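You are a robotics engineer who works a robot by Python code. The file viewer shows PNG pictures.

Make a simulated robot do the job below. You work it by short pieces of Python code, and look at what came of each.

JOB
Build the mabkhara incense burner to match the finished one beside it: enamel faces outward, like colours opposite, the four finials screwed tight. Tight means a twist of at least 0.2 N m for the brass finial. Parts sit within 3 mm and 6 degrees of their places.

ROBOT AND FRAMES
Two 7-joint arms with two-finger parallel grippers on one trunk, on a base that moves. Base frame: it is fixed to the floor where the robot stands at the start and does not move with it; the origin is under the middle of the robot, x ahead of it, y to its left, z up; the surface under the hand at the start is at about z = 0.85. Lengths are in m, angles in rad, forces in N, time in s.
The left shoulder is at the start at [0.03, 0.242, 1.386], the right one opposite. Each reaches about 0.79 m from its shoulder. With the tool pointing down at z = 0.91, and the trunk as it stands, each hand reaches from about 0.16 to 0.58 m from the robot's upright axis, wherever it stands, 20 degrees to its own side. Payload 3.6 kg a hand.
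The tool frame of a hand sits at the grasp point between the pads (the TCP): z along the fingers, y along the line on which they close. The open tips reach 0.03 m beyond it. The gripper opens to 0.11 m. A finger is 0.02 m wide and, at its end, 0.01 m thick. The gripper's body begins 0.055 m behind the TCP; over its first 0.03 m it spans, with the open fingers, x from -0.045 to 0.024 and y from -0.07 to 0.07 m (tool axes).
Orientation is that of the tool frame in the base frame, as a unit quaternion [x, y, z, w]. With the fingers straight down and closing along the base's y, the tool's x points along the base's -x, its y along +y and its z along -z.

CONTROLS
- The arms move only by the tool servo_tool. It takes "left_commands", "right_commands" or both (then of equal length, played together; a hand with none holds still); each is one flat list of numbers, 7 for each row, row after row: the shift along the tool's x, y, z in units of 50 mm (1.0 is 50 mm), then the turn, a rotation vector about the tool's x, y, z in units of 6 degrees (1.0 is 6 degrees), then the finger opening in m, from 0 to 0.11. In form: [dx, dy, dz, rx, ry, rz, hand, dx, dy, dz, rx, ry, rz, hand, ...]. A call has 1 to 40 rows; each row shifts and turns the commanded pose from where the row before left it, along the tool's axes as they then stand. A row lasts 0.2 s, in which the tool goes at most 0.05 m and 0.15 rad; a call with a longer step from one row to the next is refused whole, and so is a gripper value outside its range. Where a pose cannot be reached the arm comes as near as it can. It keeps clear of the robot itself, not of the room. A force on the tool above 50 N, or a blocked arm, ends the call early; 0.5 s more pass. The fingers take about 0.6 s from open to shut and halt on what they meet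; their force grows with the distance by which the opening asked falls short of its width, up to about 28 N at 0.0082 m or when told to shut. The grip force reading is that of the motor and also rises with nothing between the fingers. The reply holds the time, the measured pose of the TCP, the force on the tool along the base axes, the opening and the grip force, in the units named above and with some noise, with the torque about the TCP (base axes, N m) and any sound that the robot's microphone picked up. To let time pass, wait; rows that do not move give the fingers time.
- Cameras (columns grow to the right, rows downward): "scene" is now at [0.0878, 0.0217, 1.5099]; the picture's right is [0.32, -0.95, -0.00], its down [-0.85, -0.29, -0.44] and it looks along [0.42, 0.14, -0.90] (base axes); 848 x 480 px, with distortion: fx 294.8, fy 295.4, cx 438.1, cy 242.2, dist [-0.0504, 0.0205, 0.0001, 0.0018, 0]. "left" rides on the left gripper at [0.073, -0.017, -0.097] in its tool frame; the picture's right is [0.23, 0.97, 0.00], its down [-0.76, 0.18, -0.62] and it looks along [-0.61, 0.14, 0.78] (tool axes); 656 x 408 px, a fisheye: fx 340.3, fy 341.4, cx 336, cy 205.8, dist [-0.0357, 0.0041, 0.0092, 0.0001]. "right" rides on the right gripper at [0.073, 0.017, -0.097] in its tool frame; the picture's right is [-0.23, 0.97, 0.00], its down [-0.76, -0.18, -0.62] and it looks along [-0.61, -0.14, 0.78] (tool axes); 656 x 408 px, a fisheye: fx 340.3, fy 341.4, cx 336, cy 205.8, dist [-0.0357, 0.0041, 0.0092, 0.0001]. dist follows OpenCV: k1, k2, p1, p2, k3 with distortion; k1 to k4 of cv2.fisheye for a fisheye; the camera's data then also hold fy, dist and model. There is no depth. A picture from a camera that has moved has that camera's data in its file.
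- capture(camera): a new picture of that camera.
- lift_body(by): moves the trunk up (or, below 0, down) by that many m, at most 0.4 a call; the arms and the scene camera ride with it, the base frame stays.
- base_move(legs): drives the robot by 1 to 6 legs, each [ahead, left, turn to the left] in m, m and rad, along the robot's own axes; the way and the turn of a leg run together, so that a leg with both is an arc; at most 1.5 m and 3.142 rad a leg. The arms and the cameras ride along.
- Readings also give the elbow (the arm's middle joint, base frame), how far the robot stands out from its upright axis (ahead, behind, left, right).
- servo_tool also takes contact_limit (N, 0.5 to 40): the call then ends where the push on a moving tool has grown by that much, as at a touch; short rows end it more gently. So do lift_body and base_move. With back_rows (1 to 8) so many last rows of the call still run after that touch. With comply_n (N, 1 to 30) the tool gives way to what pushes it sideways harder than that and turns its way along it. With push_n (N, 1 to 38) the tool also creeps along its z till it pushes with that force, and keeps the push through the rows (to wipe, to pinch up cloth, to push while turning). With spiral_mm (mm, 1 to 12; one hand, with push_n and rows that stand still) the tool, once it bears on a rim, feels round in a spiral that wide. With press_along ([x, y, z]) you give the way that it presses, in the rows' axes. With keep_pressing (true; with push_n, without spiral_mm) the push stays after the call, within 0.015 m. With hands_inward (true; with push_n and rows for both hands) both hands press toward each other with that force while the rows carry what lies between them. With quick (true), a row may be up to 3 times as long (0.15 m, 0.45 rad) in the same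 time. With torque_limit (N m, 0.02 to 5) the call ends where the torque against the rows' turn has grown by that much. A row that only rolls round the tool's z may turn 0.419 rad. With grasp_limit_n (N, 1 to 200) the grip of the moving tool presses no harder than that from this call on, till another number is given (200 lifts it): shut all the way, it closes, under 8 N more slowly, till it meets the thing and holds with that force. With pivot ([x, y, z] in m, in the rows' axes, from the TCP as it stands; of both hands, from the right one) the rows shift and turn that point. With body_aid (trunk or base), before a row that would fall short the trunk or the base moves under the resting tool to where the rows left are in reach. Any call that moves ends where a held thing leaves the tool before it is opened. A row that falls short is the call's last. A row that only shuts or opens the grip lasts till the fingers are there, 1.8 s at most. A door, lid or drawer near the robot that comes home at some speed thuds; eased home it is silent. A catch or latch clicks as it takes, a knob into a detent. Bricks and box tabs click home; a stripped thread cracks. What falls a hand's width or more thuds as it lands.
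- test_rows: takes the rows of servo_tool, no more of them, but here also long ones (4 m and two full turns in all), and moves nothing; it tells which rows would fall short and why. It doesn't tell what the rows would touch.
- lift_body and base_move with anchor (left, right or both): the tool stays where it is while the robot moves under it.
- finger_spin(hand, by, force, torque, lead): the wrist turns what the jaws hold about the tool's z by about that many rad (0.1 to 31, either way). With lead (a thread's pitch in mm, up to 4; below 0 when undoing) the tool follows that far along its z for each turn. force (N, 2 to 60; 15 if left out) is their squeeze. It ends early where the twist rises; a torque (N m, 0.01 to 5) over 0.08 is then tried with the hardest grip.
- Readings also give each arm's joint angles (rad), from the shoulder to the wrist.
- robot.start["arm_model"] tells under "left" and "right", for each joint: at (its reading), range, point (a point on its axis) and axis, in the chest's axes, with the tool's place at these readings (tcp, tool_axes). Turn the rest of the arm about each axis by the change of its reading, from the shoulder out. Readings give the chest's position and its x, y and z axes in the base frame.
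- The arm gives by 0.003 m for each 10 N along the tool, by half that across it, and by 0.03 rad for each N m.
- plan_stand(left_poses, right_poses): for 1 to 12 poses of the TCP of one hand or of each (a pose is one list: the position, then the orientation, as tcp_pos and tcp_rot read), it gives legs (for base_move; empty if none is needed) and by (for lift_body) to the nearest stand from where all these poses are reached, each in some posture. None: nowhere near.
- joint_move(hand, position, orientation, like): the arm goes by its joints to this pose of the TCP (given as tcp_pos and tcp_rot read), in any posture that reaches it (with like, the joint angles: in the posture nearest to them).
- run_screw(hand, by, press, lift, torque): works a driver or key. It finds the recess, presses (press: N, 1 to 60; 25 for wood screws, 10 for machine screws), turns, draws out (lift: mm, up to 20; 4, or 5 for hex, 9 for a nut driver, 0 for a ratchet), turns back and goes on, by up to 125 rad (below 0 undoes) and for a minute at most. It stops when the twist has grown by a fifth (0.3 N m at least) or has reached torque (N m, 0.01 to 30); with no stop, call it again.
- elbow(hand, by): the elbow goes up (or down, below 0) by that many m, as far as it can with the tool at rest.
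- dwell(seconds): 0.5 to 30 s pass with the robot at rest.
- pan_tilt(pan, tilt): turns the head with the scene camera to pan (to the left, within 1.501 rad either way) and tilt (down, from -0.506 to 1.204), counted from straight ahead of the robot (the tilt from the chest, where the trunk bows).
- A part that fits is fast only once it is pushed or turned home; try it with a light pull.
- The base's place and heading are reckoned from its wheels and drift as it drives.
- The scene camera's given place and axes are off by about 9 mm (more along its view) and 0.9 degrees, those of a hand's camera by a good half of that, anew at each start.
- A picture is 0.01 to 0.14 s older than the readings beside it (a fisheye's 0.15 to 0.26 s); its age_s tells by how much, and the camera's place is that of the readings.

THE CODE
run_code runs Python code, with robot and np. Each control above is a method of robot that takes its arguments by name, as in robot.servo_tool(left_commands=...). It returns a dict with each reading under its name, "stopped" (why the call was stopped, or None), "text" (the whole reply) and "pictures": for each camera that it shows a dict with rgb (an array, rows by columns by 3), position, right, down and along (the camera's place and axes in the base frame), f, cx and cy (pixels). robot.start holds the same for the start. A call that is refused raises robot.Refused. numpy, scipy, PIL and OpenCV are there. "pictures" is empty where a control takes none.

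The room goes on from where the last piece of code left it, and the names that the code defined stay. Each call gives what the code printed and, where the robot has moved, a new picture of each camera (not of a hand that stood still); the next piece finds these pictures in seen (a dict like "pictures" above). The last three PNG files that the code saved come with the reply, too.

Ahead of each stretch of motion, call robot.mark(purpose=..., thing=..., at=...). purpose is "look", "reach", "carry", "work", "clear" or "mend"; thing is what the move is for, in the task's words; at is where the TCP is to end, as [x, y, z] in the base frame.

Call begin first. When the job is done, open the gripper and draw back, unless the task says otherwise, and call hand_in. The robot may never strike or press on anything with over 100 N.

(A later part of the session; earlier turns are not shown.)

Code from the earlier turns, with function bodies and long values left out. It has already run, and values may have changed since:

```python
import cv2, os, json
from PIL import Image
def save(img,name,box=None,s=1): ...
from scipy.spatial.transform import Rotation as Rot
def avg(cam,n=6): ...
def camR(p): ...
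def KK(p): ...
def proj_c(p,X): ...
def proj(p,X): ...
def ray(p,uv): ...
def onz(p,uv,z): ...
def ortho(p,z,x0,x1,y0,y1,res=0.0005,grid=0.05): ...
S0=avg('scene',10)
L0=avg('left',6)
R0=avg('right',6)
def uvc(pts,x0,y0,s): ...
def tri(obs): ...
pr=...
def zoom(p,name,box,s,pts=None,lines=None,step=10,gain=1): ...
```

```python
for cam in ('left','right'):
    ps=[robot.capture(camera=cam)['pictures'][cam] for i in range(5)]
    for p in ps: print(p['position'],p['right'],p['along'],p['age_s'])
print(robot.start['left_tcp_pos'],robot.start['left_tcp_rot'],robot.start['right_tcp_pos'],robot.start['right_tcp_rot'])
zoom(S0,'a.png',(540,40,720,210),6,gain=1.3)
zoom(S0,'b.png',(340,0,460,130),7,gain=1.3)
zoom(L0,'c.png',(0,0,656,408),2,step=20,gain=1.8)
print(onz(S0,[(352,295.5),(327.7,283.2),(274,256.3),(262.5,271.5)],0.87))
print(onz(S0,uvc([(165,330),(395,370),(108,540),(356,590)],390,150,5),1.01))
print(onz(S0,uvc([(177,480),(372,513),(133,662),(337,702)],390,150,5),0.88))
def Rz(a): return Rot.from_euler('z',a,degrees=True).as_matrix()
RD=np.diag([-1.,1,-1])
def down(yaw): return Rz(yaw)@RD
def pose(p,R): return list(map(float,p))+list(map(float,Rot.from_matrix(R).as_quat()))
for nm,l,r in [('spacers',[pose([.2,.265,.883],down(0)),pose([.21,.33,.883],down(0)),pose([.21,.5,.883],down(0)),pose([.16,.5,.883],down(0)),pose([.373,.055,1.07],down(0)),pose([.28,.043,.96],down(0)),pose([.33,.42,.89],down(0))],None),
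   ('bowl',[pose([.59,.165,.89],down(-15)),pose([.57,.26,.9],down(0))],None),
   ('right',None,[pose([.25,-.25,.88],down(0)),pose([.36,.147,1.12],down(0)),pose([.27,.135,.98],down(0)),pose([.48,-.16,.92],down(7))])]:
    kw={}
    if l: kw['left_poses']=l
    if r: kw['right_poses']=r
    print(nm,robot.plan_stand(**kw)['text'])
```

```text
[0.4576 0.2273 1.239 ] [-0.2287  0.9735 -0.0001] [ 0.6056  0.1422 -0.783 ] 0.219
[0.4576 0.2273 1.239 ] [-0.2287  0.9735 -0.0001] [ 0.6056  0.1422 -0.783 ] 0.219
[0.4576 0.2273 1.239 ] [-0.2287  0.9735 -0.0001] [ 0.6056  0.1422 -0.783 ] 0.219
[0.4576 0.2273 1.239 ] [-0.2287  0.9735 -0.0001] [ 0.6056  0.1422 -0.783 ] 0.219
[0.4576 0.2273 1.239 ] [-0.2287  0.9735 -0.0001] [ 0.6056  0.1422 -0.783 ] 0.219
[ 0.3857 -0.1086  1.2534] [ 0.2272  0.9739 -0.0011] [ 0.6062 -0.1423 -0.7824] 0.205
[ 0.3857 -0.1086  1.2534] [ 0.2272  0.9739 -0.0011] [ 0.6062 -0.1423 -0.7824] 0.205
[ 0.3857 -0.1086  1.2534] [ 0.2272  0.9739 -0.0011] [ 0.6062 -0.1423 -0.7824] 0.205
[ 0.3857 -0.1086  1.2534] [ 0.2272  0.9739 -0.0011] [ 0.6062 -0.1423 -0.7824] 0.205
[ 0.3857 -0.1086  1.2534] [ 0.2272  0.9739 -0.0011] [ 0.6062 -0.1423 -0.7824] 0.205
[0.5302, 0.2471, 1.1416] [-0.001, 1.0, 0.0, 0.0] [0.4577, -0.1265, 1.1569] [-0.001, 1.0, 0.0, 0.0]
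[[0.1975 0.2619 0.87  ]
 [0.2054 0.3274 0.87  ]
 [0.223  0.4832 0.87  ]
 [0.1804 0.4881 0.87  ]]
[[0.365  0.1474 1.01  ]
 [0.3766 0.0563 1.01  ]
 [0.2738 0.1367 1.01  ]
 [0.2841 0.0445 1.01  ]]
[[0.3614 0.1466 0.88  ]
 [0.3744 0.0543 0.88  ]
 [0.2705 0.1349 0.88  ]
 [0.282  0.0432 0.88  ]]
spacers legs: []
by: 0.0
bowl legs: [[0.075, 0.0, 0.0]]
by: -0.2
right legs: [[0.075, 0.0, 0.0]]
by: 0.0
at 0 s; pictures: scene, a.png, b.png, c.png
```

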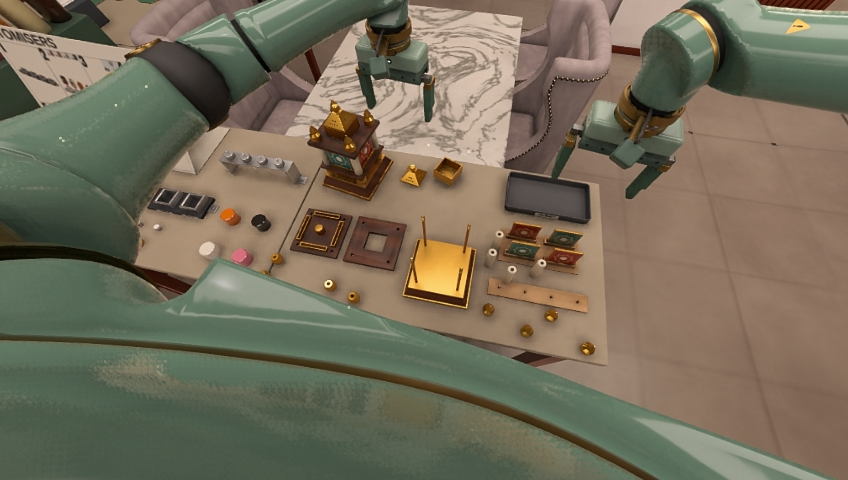

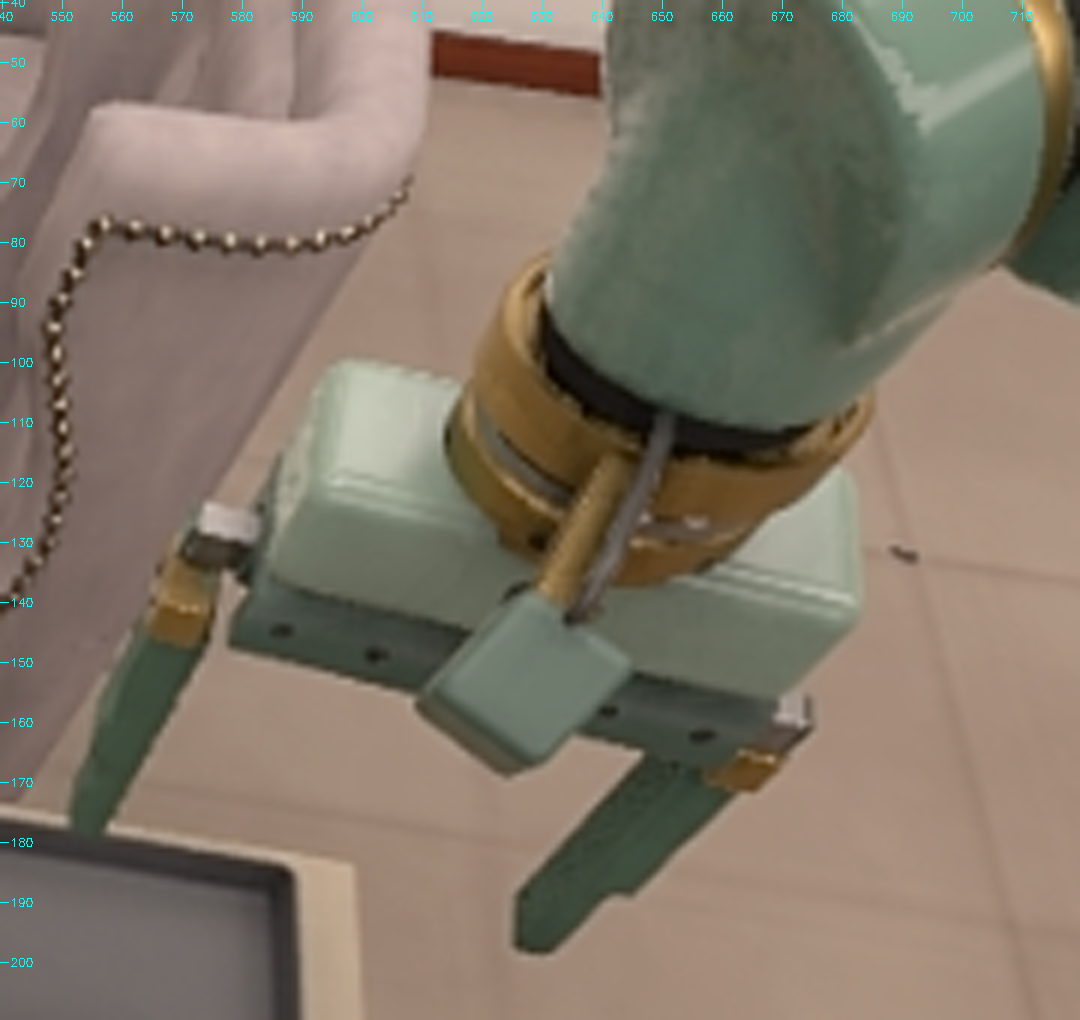

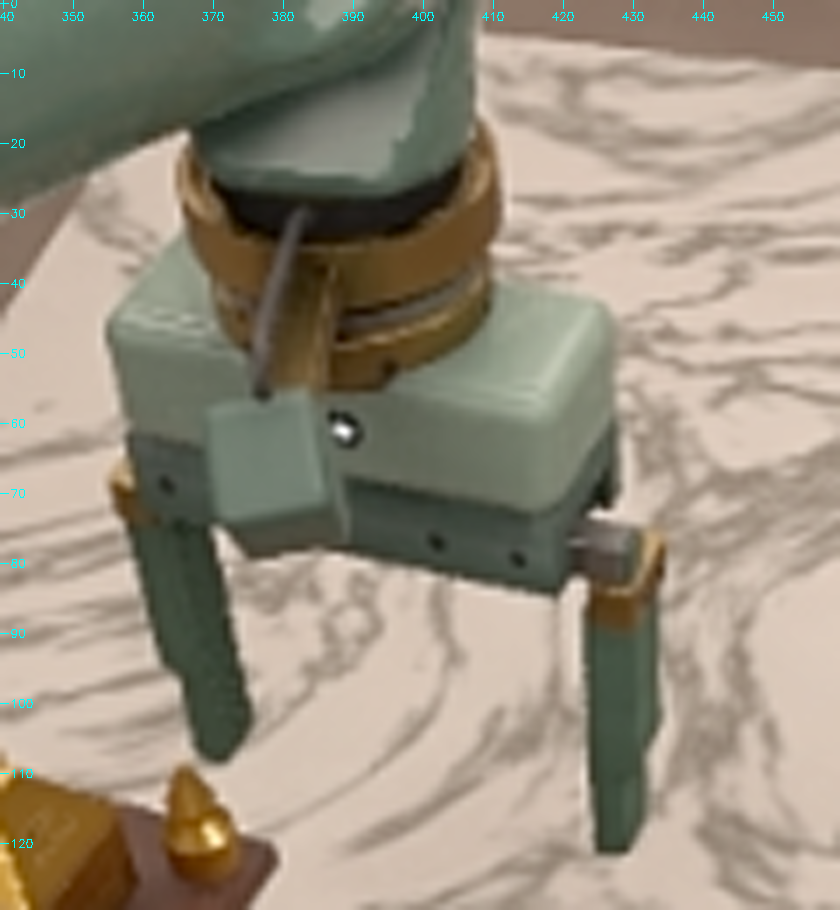

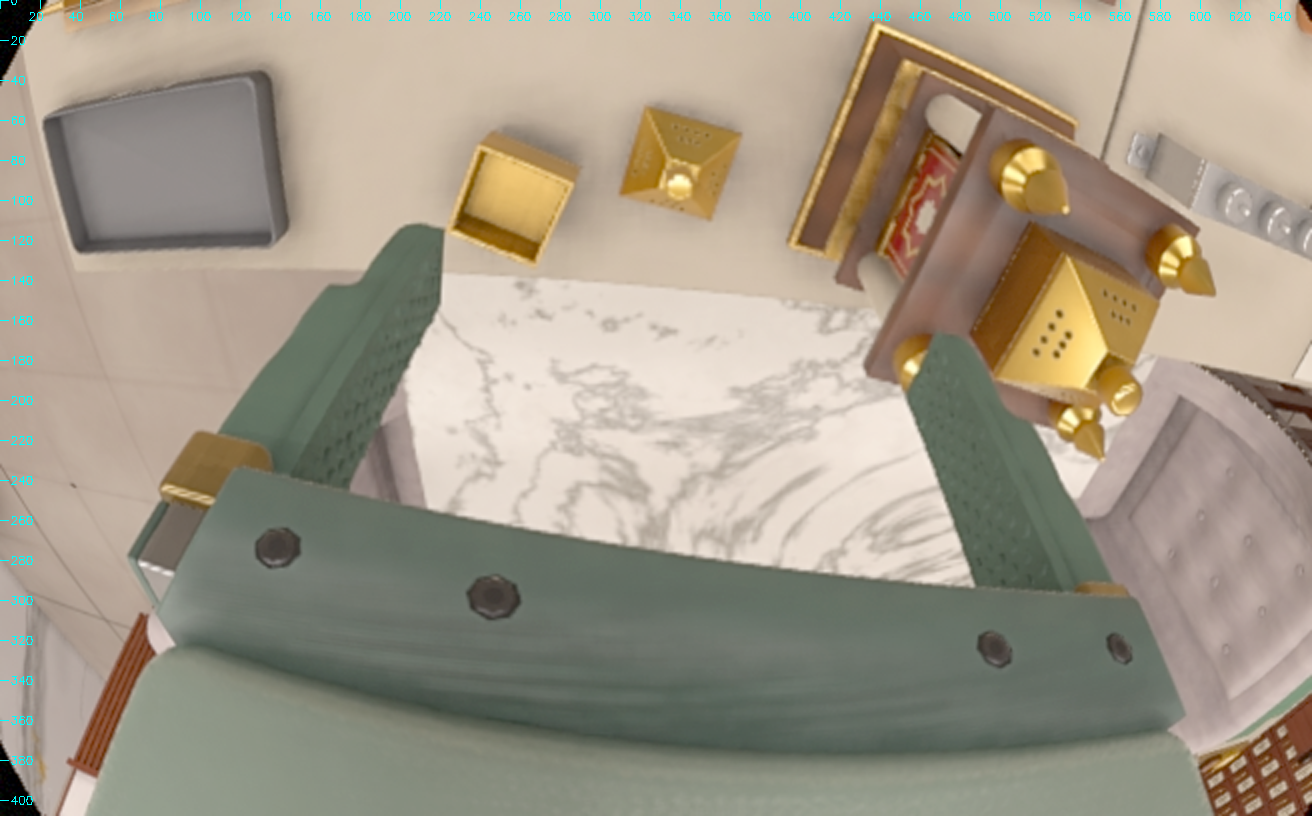

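```python
ST={k:v for k,v in robot.start.items() if k not in('pictures','arm_model')}
def upd(r):
    for k,v in r.items():
        if k!='pictures': ST[k]=v
    return r
# nominal mounts
MNT={}
for h,p,sg in (('left',L0,-1),('right',R0,1)):
    t=np.array([0.073,0.017*sg,-0.097]); Rt=Rot.from_quat(ST[h+'_tcp_rot']).as_matrix()
    print(h,Rt.T@(p['position']-ST[h+'_tcp_pos']),'\n',Rt.T@camR(p))
def cur(h): return np.array(ST[h+'_tcp_pos'],float),Rot.from_quat(ST[h+'_tcp_rot']).as_matrix()
def rows_from(p,R,seq):
    out=[]
    for q,Q,g in seq:
        d=R.T@(np.array(q)-p); w=Rot.from_matrix(R.T@Q).as_rotvec()
        out+=list(d/0.05)+list(w/np.radians(6))+[g]
        p,R=np.array(q),Q
    return [float(x) for x in out]
def test(h,seq):
    p,R=cur(h)
    return robot.test_rows(**{h+'_commands':rows_from(p,R,seq)})['text']
for nm,h,q,yaw in [('fin4','right',[.25,-.25,.88],0),('rodFL hi','right',[.36,.147,1.12],0),('rodNL','right',[.27,.135,.98],0),('rodNL hi','right',[.27,.135,1.12],0),('panel','right',[.48,-.16,.92],7),('panel90','right',[.48,-.16,.92],97),('panel-90','right',[.48,-.16,.92],-83),
    ('bowl','left',[.59,.165,.89],-15),('bowl','right',[.59,.165,.89],-15),('lid','left',[.57,.26,.9],0),('sp1','left',[.2,.26,.88],0),('sp4','left',[.18,.49,.88],0),('rodNR','left',[.28,.043,.96],0),('rodNR hi','left',[.28,.043,1.06],0)]:
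    print(nm,h,test(h,[(q,down(yaw),0.05)]))
```

```text
left [ 0.0726 -0.0197 -0.0974] 
 [[ 0.2267 -0.7626 -0.6059]
 [ 0.974   0.1776  0.141 ]
 [ 0.0001 -0.6221  0.783 ]]
right [ 0.072   0.018  -0.0965] 
 [[-0.2292 -0.7618 -0.606 ]
 [ 0.9734 -0.1787 -0.1435]
 [ 0.0011 -0.6227  0.7824]]
fin4 right every row is in reach
rodFL hi right every row is in reach
rodNL right every row is in reach
rodNL hi right every row is in reach
panel right every row is in reach
panel90 right right hand would fall short: row 1 (row 1: joint 7 at its end (1 is at the shoulder); short by 0.148 m and 1.047 rad; another posture of the arm reaches the last pose; with body_aid the robot looks for a place from which the rows are in reach)
panel-90 right every row is in reach
bowl left left hand would fall short: row 1 (row 1: the arm is stretched; short by 0.061 m and 0.07 rad; the last pose is in reach with the trunk moved by -0.15 m; with body_aid the robot looks for a place from which the rows are in reach)
bowl right right hand would fall short: row 1 (row 1: the arm is stretched; short by 0.186 m and 0.122 rad; no clear posture reaches the last pose from here; it does with the base 0.1 m ahead and 0.0 to the left and the trunk moved by -0.3; with body_aid the robot looks for a place from which the rows are in reach)
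lid left left hand would fall short: row 1 (row 1: the arm is stretched; short by 0.02 m and 0.0 rad; the last pose is in reach with the trunk moved by -0.1 m; with body_aid the robot looks for a place from which the rows are in reach)
sp1 left every row is in reach
sp4 left every row is in reach
rodNR left every row is in reach
rodNR hi left every row is in reach
at 0 s; pictures: scene
```

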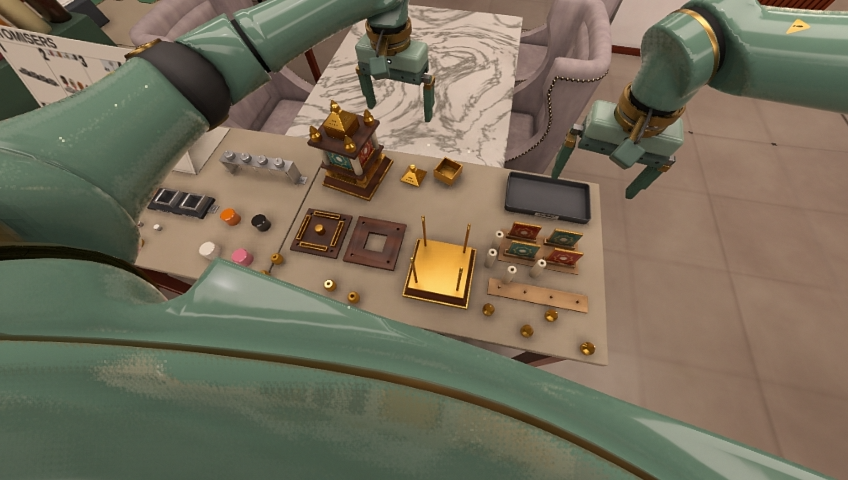

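```python
from scipy.spatial.transform import Slerp
az=np.arctan2(0.1422,0.6059)
def nominal(h):
    sg=-1 if h=='left' else 1
    a=np.radians(13.18); el=np.arcsin(0.6224)
    t=np.array([0.075*np.cos(a),sg*0.075*np.sin(a),-0.097])
    rad=np.array([np.cos(a),sg*np.sin(a),0])
    al=-rad*np.sin(el)+np.array([0,0,np.cos(el)])
    ri=np.array([-sg*np.sin(a),np.cos(a),0])
    return t,np.array([ri,np.cross(al,ri),al]).T
MNT={h:nominal(h) for h in('left','right')}
print(MNT)
def tcp_from_cam(p,h):
    t,Rc=MNT[h]; R=camR(p)@Rc.T
    return p['position']-R@t,R
def yawof(R): return np.degrees(np.arctan2(-R[0,1],R[1,1]))
def tiltof(R): return np.degrees(R[:2,2])
def path(p0,yaw0,g0,wps,v=0.035,w=7.5,rad=0.03,R0=None,ease=2.5):
    # wps: (pos,yaw,grip); returns list of (pos,R,g), corners rounded
    K=[np.r_[p0,yaw0,g0]]+[np.r_[q,y,g] for q,y,g in wps]
    pts=[K[0]]
    for i in range(1,len(K)-1):
        a,b,c=K[i-1],K[i],K[i+1]
        la=np.linalg.norm((a-b)[:3])+1e-9;lc=np.linalg.norm((c-b)[:3])+1e-9
        s=b+(a-b)*min(rad/la,.5 if i>1 else .8);e=b+(c-b)*min(rad/lc,.5 if i<len(K)-2 else .8)
        for t in np.linspace(0,1,12): pts.append((1-t)**2*s+2*t*(1-t)*b+t*t*e)
    pts.append(K[-1]);pts=np.array(pts)
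    d=np.diff(pts,axis=0);c=np.maximum(np.linalg.norm(d[:,:3],axis=1)/v,np.abs(d[:,3])/w)+1e-9
    s=np.r_[0,np.cumsum(c)];L=s[-1]
    n=1
    while True:
        k=np.arange(n)+.5; sp=np.minimum(1,np.minimum(k,n-k)/ease+0.1)
        if sp.sum()>=L: break
        n+=1
    u=np.cumsum(sp)/sp.sum()*L
    out=[]
    E=Rot.from_matrix(down(yaw0).T@R0).as_rotvec() if R0 is not None else np.zeros(3)
    for x in u:
        q=np.array([np.interp(x,s,pts[:,j]) for j in range(5)])
        out.append((q[:3],down(q[3])@Rot.from_rotvec(E*(1-x/L)).as_matrix(),float(np.clip(q[4],0,.11))))
    return out
YAW={'left':0.,'right':0.};GR={'left':0.11,'right':0.11}
PICS={'left':[],'right':[],'scene':[]}
def show(r,h):
    print('t',r['t'],'stop',r['stopped'],'| pos',r[h+'_tcp_pos'],'F',r[h+'_contact_force'],'T',r[h+'_ft_torque'],'w',r[h+'_gripper_width'],'gf',r[h+'_gripper_force'],'j7',r[h+'_joint angles'][6])
    ex=[l for l in r['text'].split('\n') if l.split(':')[0] not in KEYS]
    if ex: print('   ',ex)
KEYS=set(robot.start.keys())
def snap(h,n=4,tag=''):
    p=avg(h,n);p['tag']=tag;p['st']=dict(ST);p['tcp'],p['Rt']=tcp_from_cam(p,h) if h!='scene' else (None,None)
    PICS[h].append(p)
    if h!='scene': print(h,len(PICS[h])-1,tag,'camTCP',p['tcp'],'read-cam mm',(np.array(ST[h+'_tcp_pos'])-p['tcp'])*1000,'yaw %.2f'%yawof(p['Rt']),'tilt',tiltof(p['Rt']))
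    return p
for h,p in (('left',L0),('right',R0)):
    p['tcp'],p['Rt']=tcp_from_cam(p,h);p['st']=dict(ST);p['tag']='start';PICS[h].append(p)
PICS['scene'].append(S0)
def now(h):
    p,R=cur(h); y=yawof(R); y+=360*round((YAW[h]-y)/360); return p,R,y
def plan(h,wps,**k):
    p,R,y=now(h)
    seq=path(p,y,GR[h],wps,R0=R,**k)
    return rows_from(p,R,seq)
def go(h,wps,v=0.035,w=7.5,rad=0.03,hold=0,check=True,**kw):
    rows=plan(h,wps,v=v,w=w,rad=rad)+[0,0,0,0,0,0,wps[-1][2]]*hold
    if check:
        t=robot.test_rows(**{h+'_commands':rows})['text']
        if 'every row is in reach' not in t: raise Exception(t)
    r=upd(robot.servo_tool(**{h+'_commands':rows},**kw))
    YAW[h]=wps[-1][1];GR[h]=wps[-1][2]
    show(r,h);return r
robot.mark(purpose='reach',thing='brass spacer',at=[0.198,0.262,0.883])
r=go('left',[([0.36,0.26,1.07],-60,0.08)])
print(r['text'])
p=snap('left',tag='A')
zoom(p,'a.png',(0,0,656,300),2,step=20)
```

```text
{'left': (array([ 0.073 , -0.0171, -0.097 ]), array([[ 0.228 , -0.7621, -0.606 ],
       [ 0.9737,  0.1785,  0.1419],
       [ 0.    , -0.6224,  0.7827]])), 'right': (array([ 0.073 ,  0.0171, -0.097 ]), array([[-0.228 , -0.7621, -0.606 ],
       [ 0.9737, -0.1785, -0.1419],
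       [ 0.    , -0.6224,  0.7827]]))}
t 2.6 stop None | pos [0.358, 0.2599, 1.0701] F [-1.2, 0.4, -0.2] T [0.03, -0.02, -0.02] w 0.0801 gf 0.0 j7 0.602
    ["left joints allow a turn about the tool's z of: [3.665, -2.443]"]
t: 2.6
left_tcp_pos: [0.358, 0.2599, 1.0701]
left_tcp_rot: [0.501, 0.865, 0.001, 0.001]
left_contact_force: [-1.2, 0.4, -0.2]
left_ft_torque: [0.03, -0.02, -0.02]
left_gripper_width: 0.0801
left_gripper_force: 0.0
left_joint angles: [0.78, 0.967, -1.014, 2.093, 1.789, -2.019, 0.602]
left_elbow: [0.177, 0.4833, 1.2518]
right_tcp_pos: [0.4576, -0.1269, 1.1572]
right_tcp_rot: [-0.001, 1.0, 0.0, -0.001]
right_contact_force: [-0.7, 0.6, 0.5]
right_ft_torque: [0.02, 0.0, 0.02]
right_gripper_width: 0.1102
right_gripper_force: 0.0
right_joint angles: [1.682, 0.518, -1.805, 1.679, -2.009, 1.642, -2.489]
right_elbow: [0.3149, -0.3697, 1.3981]
left joints allow a turn about the tool's z of: [3.665, -2.443]
trunk travel left (down, up): [-0.5, 0.263]
robot x, y, heading: [0.0018, 0.0018, -0.002]
stands out: [0.516, 0.276, 0.558, 0.441]
chest position: [0.0111, 0.0008, 1.3848]
chest axes: [[0.9996, 0.0, -0.0285], [0.0, 1.0, -0.0001], [0.0285, 0.0, 0.9996]]
head pan, tilt: [0.325, 1.115]
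left 1 A camTCP [0.3612 0.2571 1.0691] read-cam mm [-3.1743  2.8214  1.0354] yaw -60.25 tilt [ 0.2913 -0.0038]
at 3 s; pictures: scene, left, a.png
```

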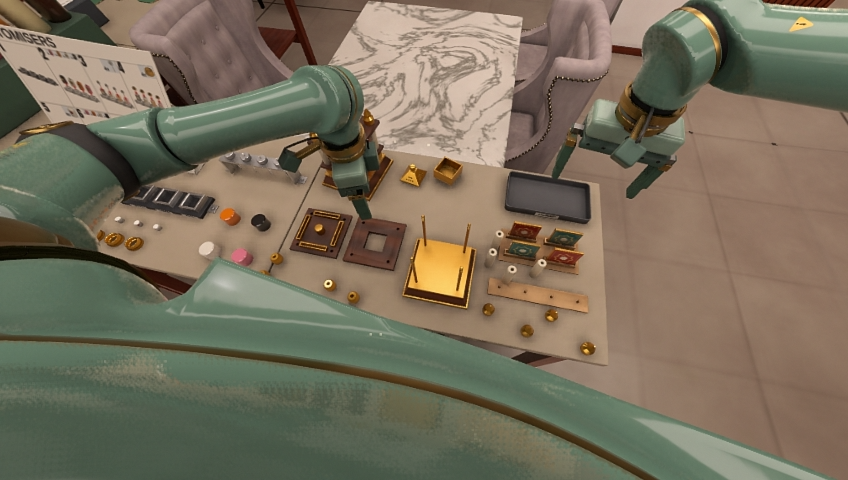

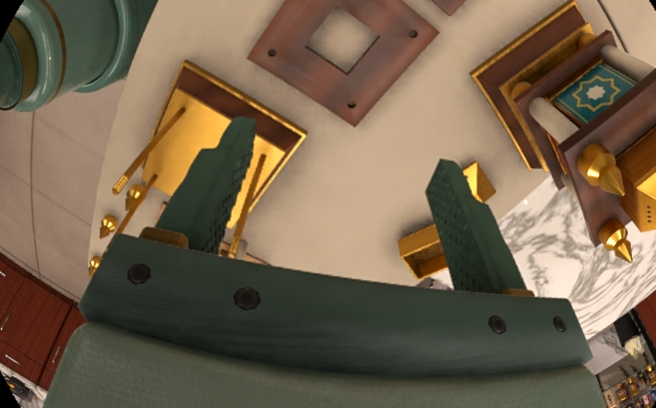

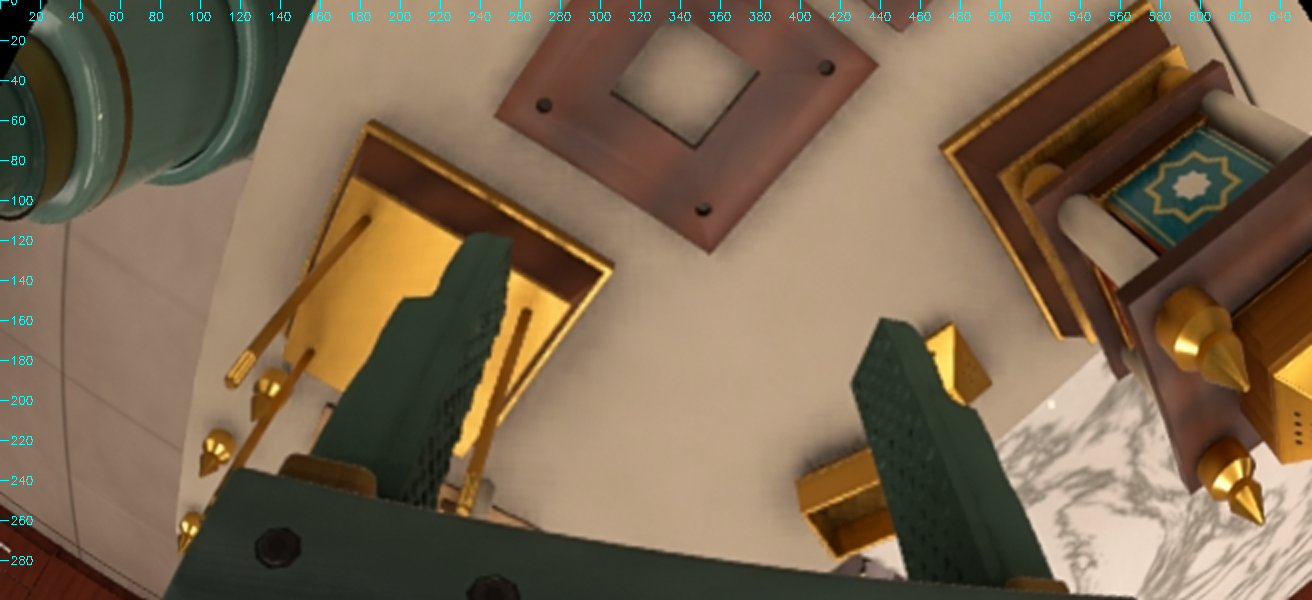

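```python
p=snap('right',tag='still')
print(R0['tcp'],yawof(R0['Rt']),tiltof(R0['Rt']))
s=snap('scene')
print(s['position'],s['along'],s['right'],S0['position'],S0['along'],S0['right'])
def shift(a,b,box):
    x0,y0,x1,y1=box
    A=cv2.cvtColor(a[y0:y1,x0:x1],cv2.COLOR_RGB2GRAY).astype(np.float32);B=cv2.cvtColor(b[y0:y1,x0:x1],cv2.COLOR_RGB2GRAY).astype(np.float32)
    W=np.eye(2,3,dtype=np.float32)
    cc,W=cv2.findTransformECC(A,B,W,cv2.MOTION_TRANSLATION,(3,100,1e-6),None,1)
    return W[:,2],cc
print(shift(R0['rgb'],p['rgb'],(250,5,460,200)),shift(S0['rgb'],s['rgb'],(400,200,600,320)))
print(proj(R0,[.45,-.1,.87]),proj(p,[.45,-.1,.87]))
AM=robot.start['arm_model']
def fk(h,st):
    m=AM[h];q=np.array(st[h+'_joint angles'])-m['at']
    T=np.eye(4)
    for i in range(7):
        Ri=Rot.from_rotvec(np.array(m['axis'][i])/np.linalg.norm(m['axis'][i])*q[i]).as_matrix();pt=np.array(m['point'][i])
        Ti=np.eye(4);Ti[:3,:3]=Ri;Ti[:3,3]=pt-Ri@pt;T=T@Ti
    C=np.array(st['chest axes']).T
    return C@(T[:3,:3]@m['tcp']+T[:3,3])+st['chest position'],C@T[:3,:3]@np.array(m['tool_axes']).T
for h in('left','right'):
    for st in (robot.start,ST):
        a,b=fk(h,st);print(h,a,yawof(b),tiltof(b),st[h+'_tcp_pos'])
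```

```text
right 1 still camTCP [ 0.4587 -0.1262  1.1568] read-cam mm [-1.0911 -0.7473  0.4159] yaw 0.03 tilt [-0.0258 -0.0569]
[ 0.4588 -0.1258  1.1564] 0.045975541250377505 [ 0.0086 -0.0646]
[0.0878 0.0217 1.5086] [ 0.4164  0.1403 -0.8983] [ 0.3191 -0.9477 -0.0001] [0.0878 0.0217 1.5099] [ 0.4163  0.1403 -0.8983] [ 0.3191 -0.9477 -0.0001]
(array([0.1738, 0.1904], dtype=float32), 0.9943909979158346) (array([ 0.068 , -0.1985], dtype=float32), 0.9850182742290121)
[[357.2245  31.7085]] [[357.568   31.7868]]
left [0.529  0.2462 1.1432] 0.032650872487161094 [ 0.0349 -0.021 ] [0.5302, 0.2471, 1.1416]
left [0.3595 0.2603 1.0704] -60.175375405130474 [ 0.247 -0.017] [0.358, 0.2599, 1.0701]
right [ 0.4571 -0.1254  1.158 ] 0.031584964353857284 [0.0986 0.0117] [0.4577, -0.1265, 1.1569]
right [ 0.4572 -0.1251  1.1559] 0.08125430972542029 [-0.156 -0.001] [0.4576, -0.1269, 1.1572]
at 3 s; pictures: none, as the robot has not moved
```

```python
r=go('left',[([0.215,0.262,1.03],-60,0.055),([0.198,0.262,0.95],-60,0.05)],rad=0.05)
p=snap('left',tag='hover sp1')
zoom(p,'a.png',(0,0,656,300),2,step=20)
zoom(p,'b.png',(240,20,440,200),6,step=10,gain=1.4)
```

```text
t 4.9 stop None | pos [0.1987, 0.2618, 0.9498] F [-0.7, 0.2, 0.6] T [0.01, 0.01, 0.01] w 0.0506 gf 0.0 j7 0.604
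    ["left joints allow a turn about the tool's z of: [3.665, -3.316]"]
left 2 hover sp1 camTCP [0.1988 0.2602 0.9496] read-cam mm [-0.0568  1.6486  0.2017] yaw -59.93 tilt [-0.0757 -0.0693]
at 5 s; pictures: scene, left, a.png, b.png
```

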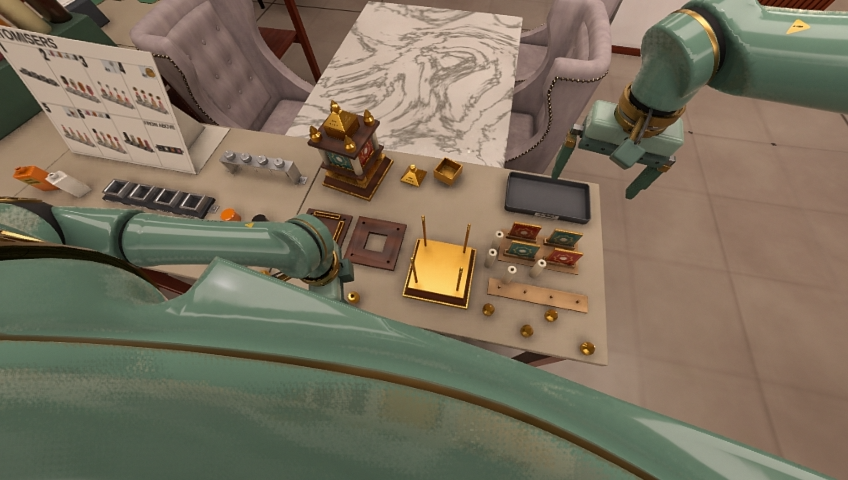

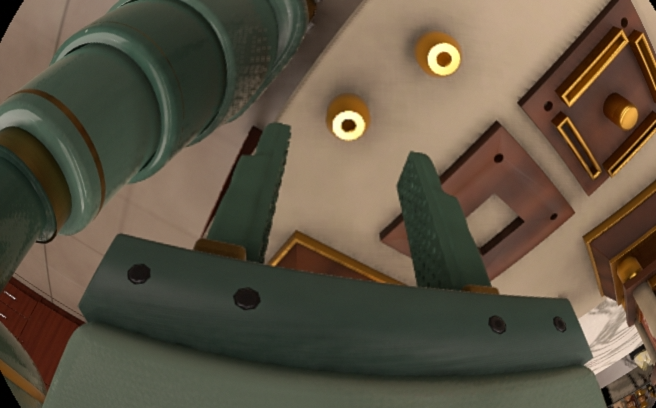

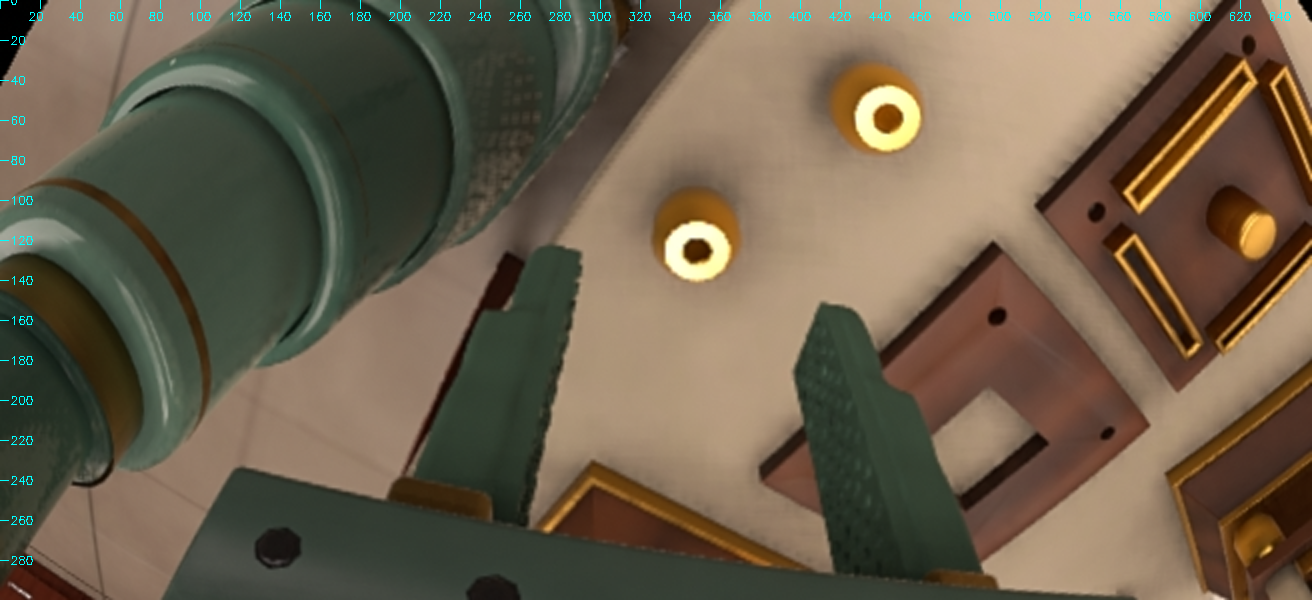

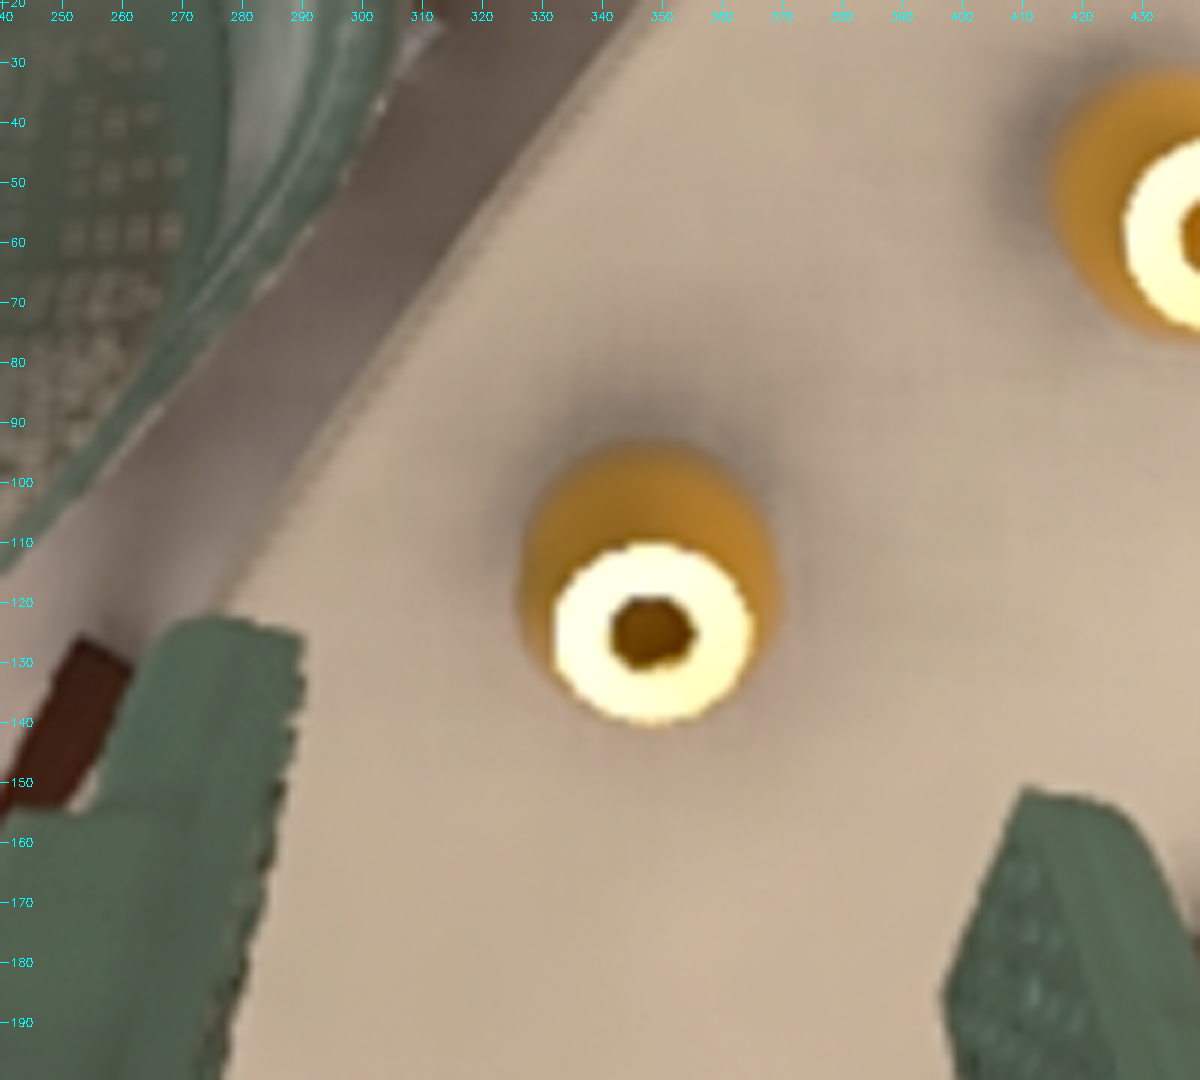

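```python
def montage(items,name,r=9,s=10,cols=7,gain=1.3):
    tiles=[]
    for lab,p,uv in items:
        uv=np.array(uv,float).ravel();n=(2*r+1)*s
        M=np.array([[1/s,0,uv[0]-(n//2)/s],[0,1/s,uv[1]-(n//2)/s]])
        im=cv2.warpAffine((255*(p['rgb']/255.)**(1/gain)).astype(np.uint8),M,(n,n),flags=cv2.INTER_CUBIC|cv2.WARP_INVERSE_MAP)
        c=n//2
        for a,b in(((c-14,c),(c-4,c)),((c+4,c),(c+14,c)),((c,c-14),(c,c-4)),((c,c+4),(c,c+14))): cv2.line(im,a,b,(0,255,0),1)
        cv2.putText(im,lab,(2,12),0,0.42,(0,255,255),1);im[:,-1]=255;im[-1]=255
        tiles.append(im)
    while len(tiles)%cols: tiles.append(np.zeros_like(tiles[0]))
    Image.fromarray(np.vstack([np.hstack(tiles[i:i+cols]) for i in range(0,len(tiles),cols)])).save(name)
PL=PICS['left']
FO={0:{'L':(221.5,114),'R':(466.5,166.5),'R2':(452.5,197)},1:{'L':(255.5,118.5),'R':(441,159.5),'R2':(426,192)},2:{'L':(290,125.7),'R':(410.5,150.7),'R2':(396.3,185.5)}}
OB={('left',0):{'m_nr':(437.3,11.3),'m_fr':(394.7,122.3),'mt_nr':(496.3,53),'mt_fr':(434.7,184.7),'mf_nr':(533.7,105.3),'mf_nl':(607,147.3),'lid_nl':(370,66.5),'lid_nr':(323.7,53),'lid_fl':(355.3,109.7)},
('left',1):{'th_nr':(272,52.3),'th_fr':(351.5,104.5),'th_fl':(413,33.5),'t_nr':(248,57.5),'t_fr':(354.8,126.5),'t_fl':(438.7,32.3),'ts_nr':(305.7,46.3),'ts_fr':(347.3,73.3),'ts_fl':(379.3,36),'b_nl':(185,60.5),'b_fl':(306.5,132.5),'m_nr':(470,73),'mt_nr':(560,145),'mf_nr':(623.5,195),'mf_fr':(631,261.5),'lid_fl':(495.5,191),'lid_nl':(476,162),'f_fr':(451,15)},
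('left',2):{'th_nl':(498.3,157.5),'th_fl':(553.3,216),'t_nl':(497,121.5),'t_fl':(574,212),'t_nr':(380,238),'ts_nl':(495,194),'ts_fl':(520,216),'b_nl':(296.5,231.5),'m_nr':(584,237),'fh_nr':(548,105.5),'fh_nl':(623.7,22.3),'f_fr':(588.5,195),'f_nr':(520,104),'sp1':(348.3,125),'sp2':(443.5,58.5)},
('scene',0):{'th_nl':(351.5,254),'th_nr':(387.5,261.3),'th_fl':(363,222),'th_fr':(397.3,228.3),'fh_nl':(297,243.5),'fh_nr':(331,250.2),'fh_fl':(311,213),'fh_fr':(343.7,218.8),'sp1':(351.7,295.2),'sp2':(327.7,283),'b_nl':(402.3,296),'b_nr':(466.8,308.3),'b_fl':(417,238.7),'b_fr':(476,248.8),'m_nr':(369.2,200),'m_fr':(393,160.2),'mf_nr':(345.8,134.5),'mf_nl':(310.7,125.5),'mf_fr':(366,109),'mt_nr':(354.5,157),'mt_fr':(379,120.8)}}
it=[('%d %s'%(i,k),PL[i],v) for i in FO for k,v in FO[i].items()]
it+=[('%s%d %s'%(c[0],i,k),PICS[c][i],v) for (c,i) in OB if c=='left' for k,v in OB[(c,i)].items()]
montage(it[:28],'a.png',gain=1.6);montage(it[28:],'b.png',gain=1.6)
montage([('%s%d %s'%(c[0],i,k),PICS[c][i],v) for (c,i) in OB if c=='scene' for k,v in OB[(c,i)].items()],'c.png')
```

```text
at 5 s; pictures: a.png, b.png, c.png
```

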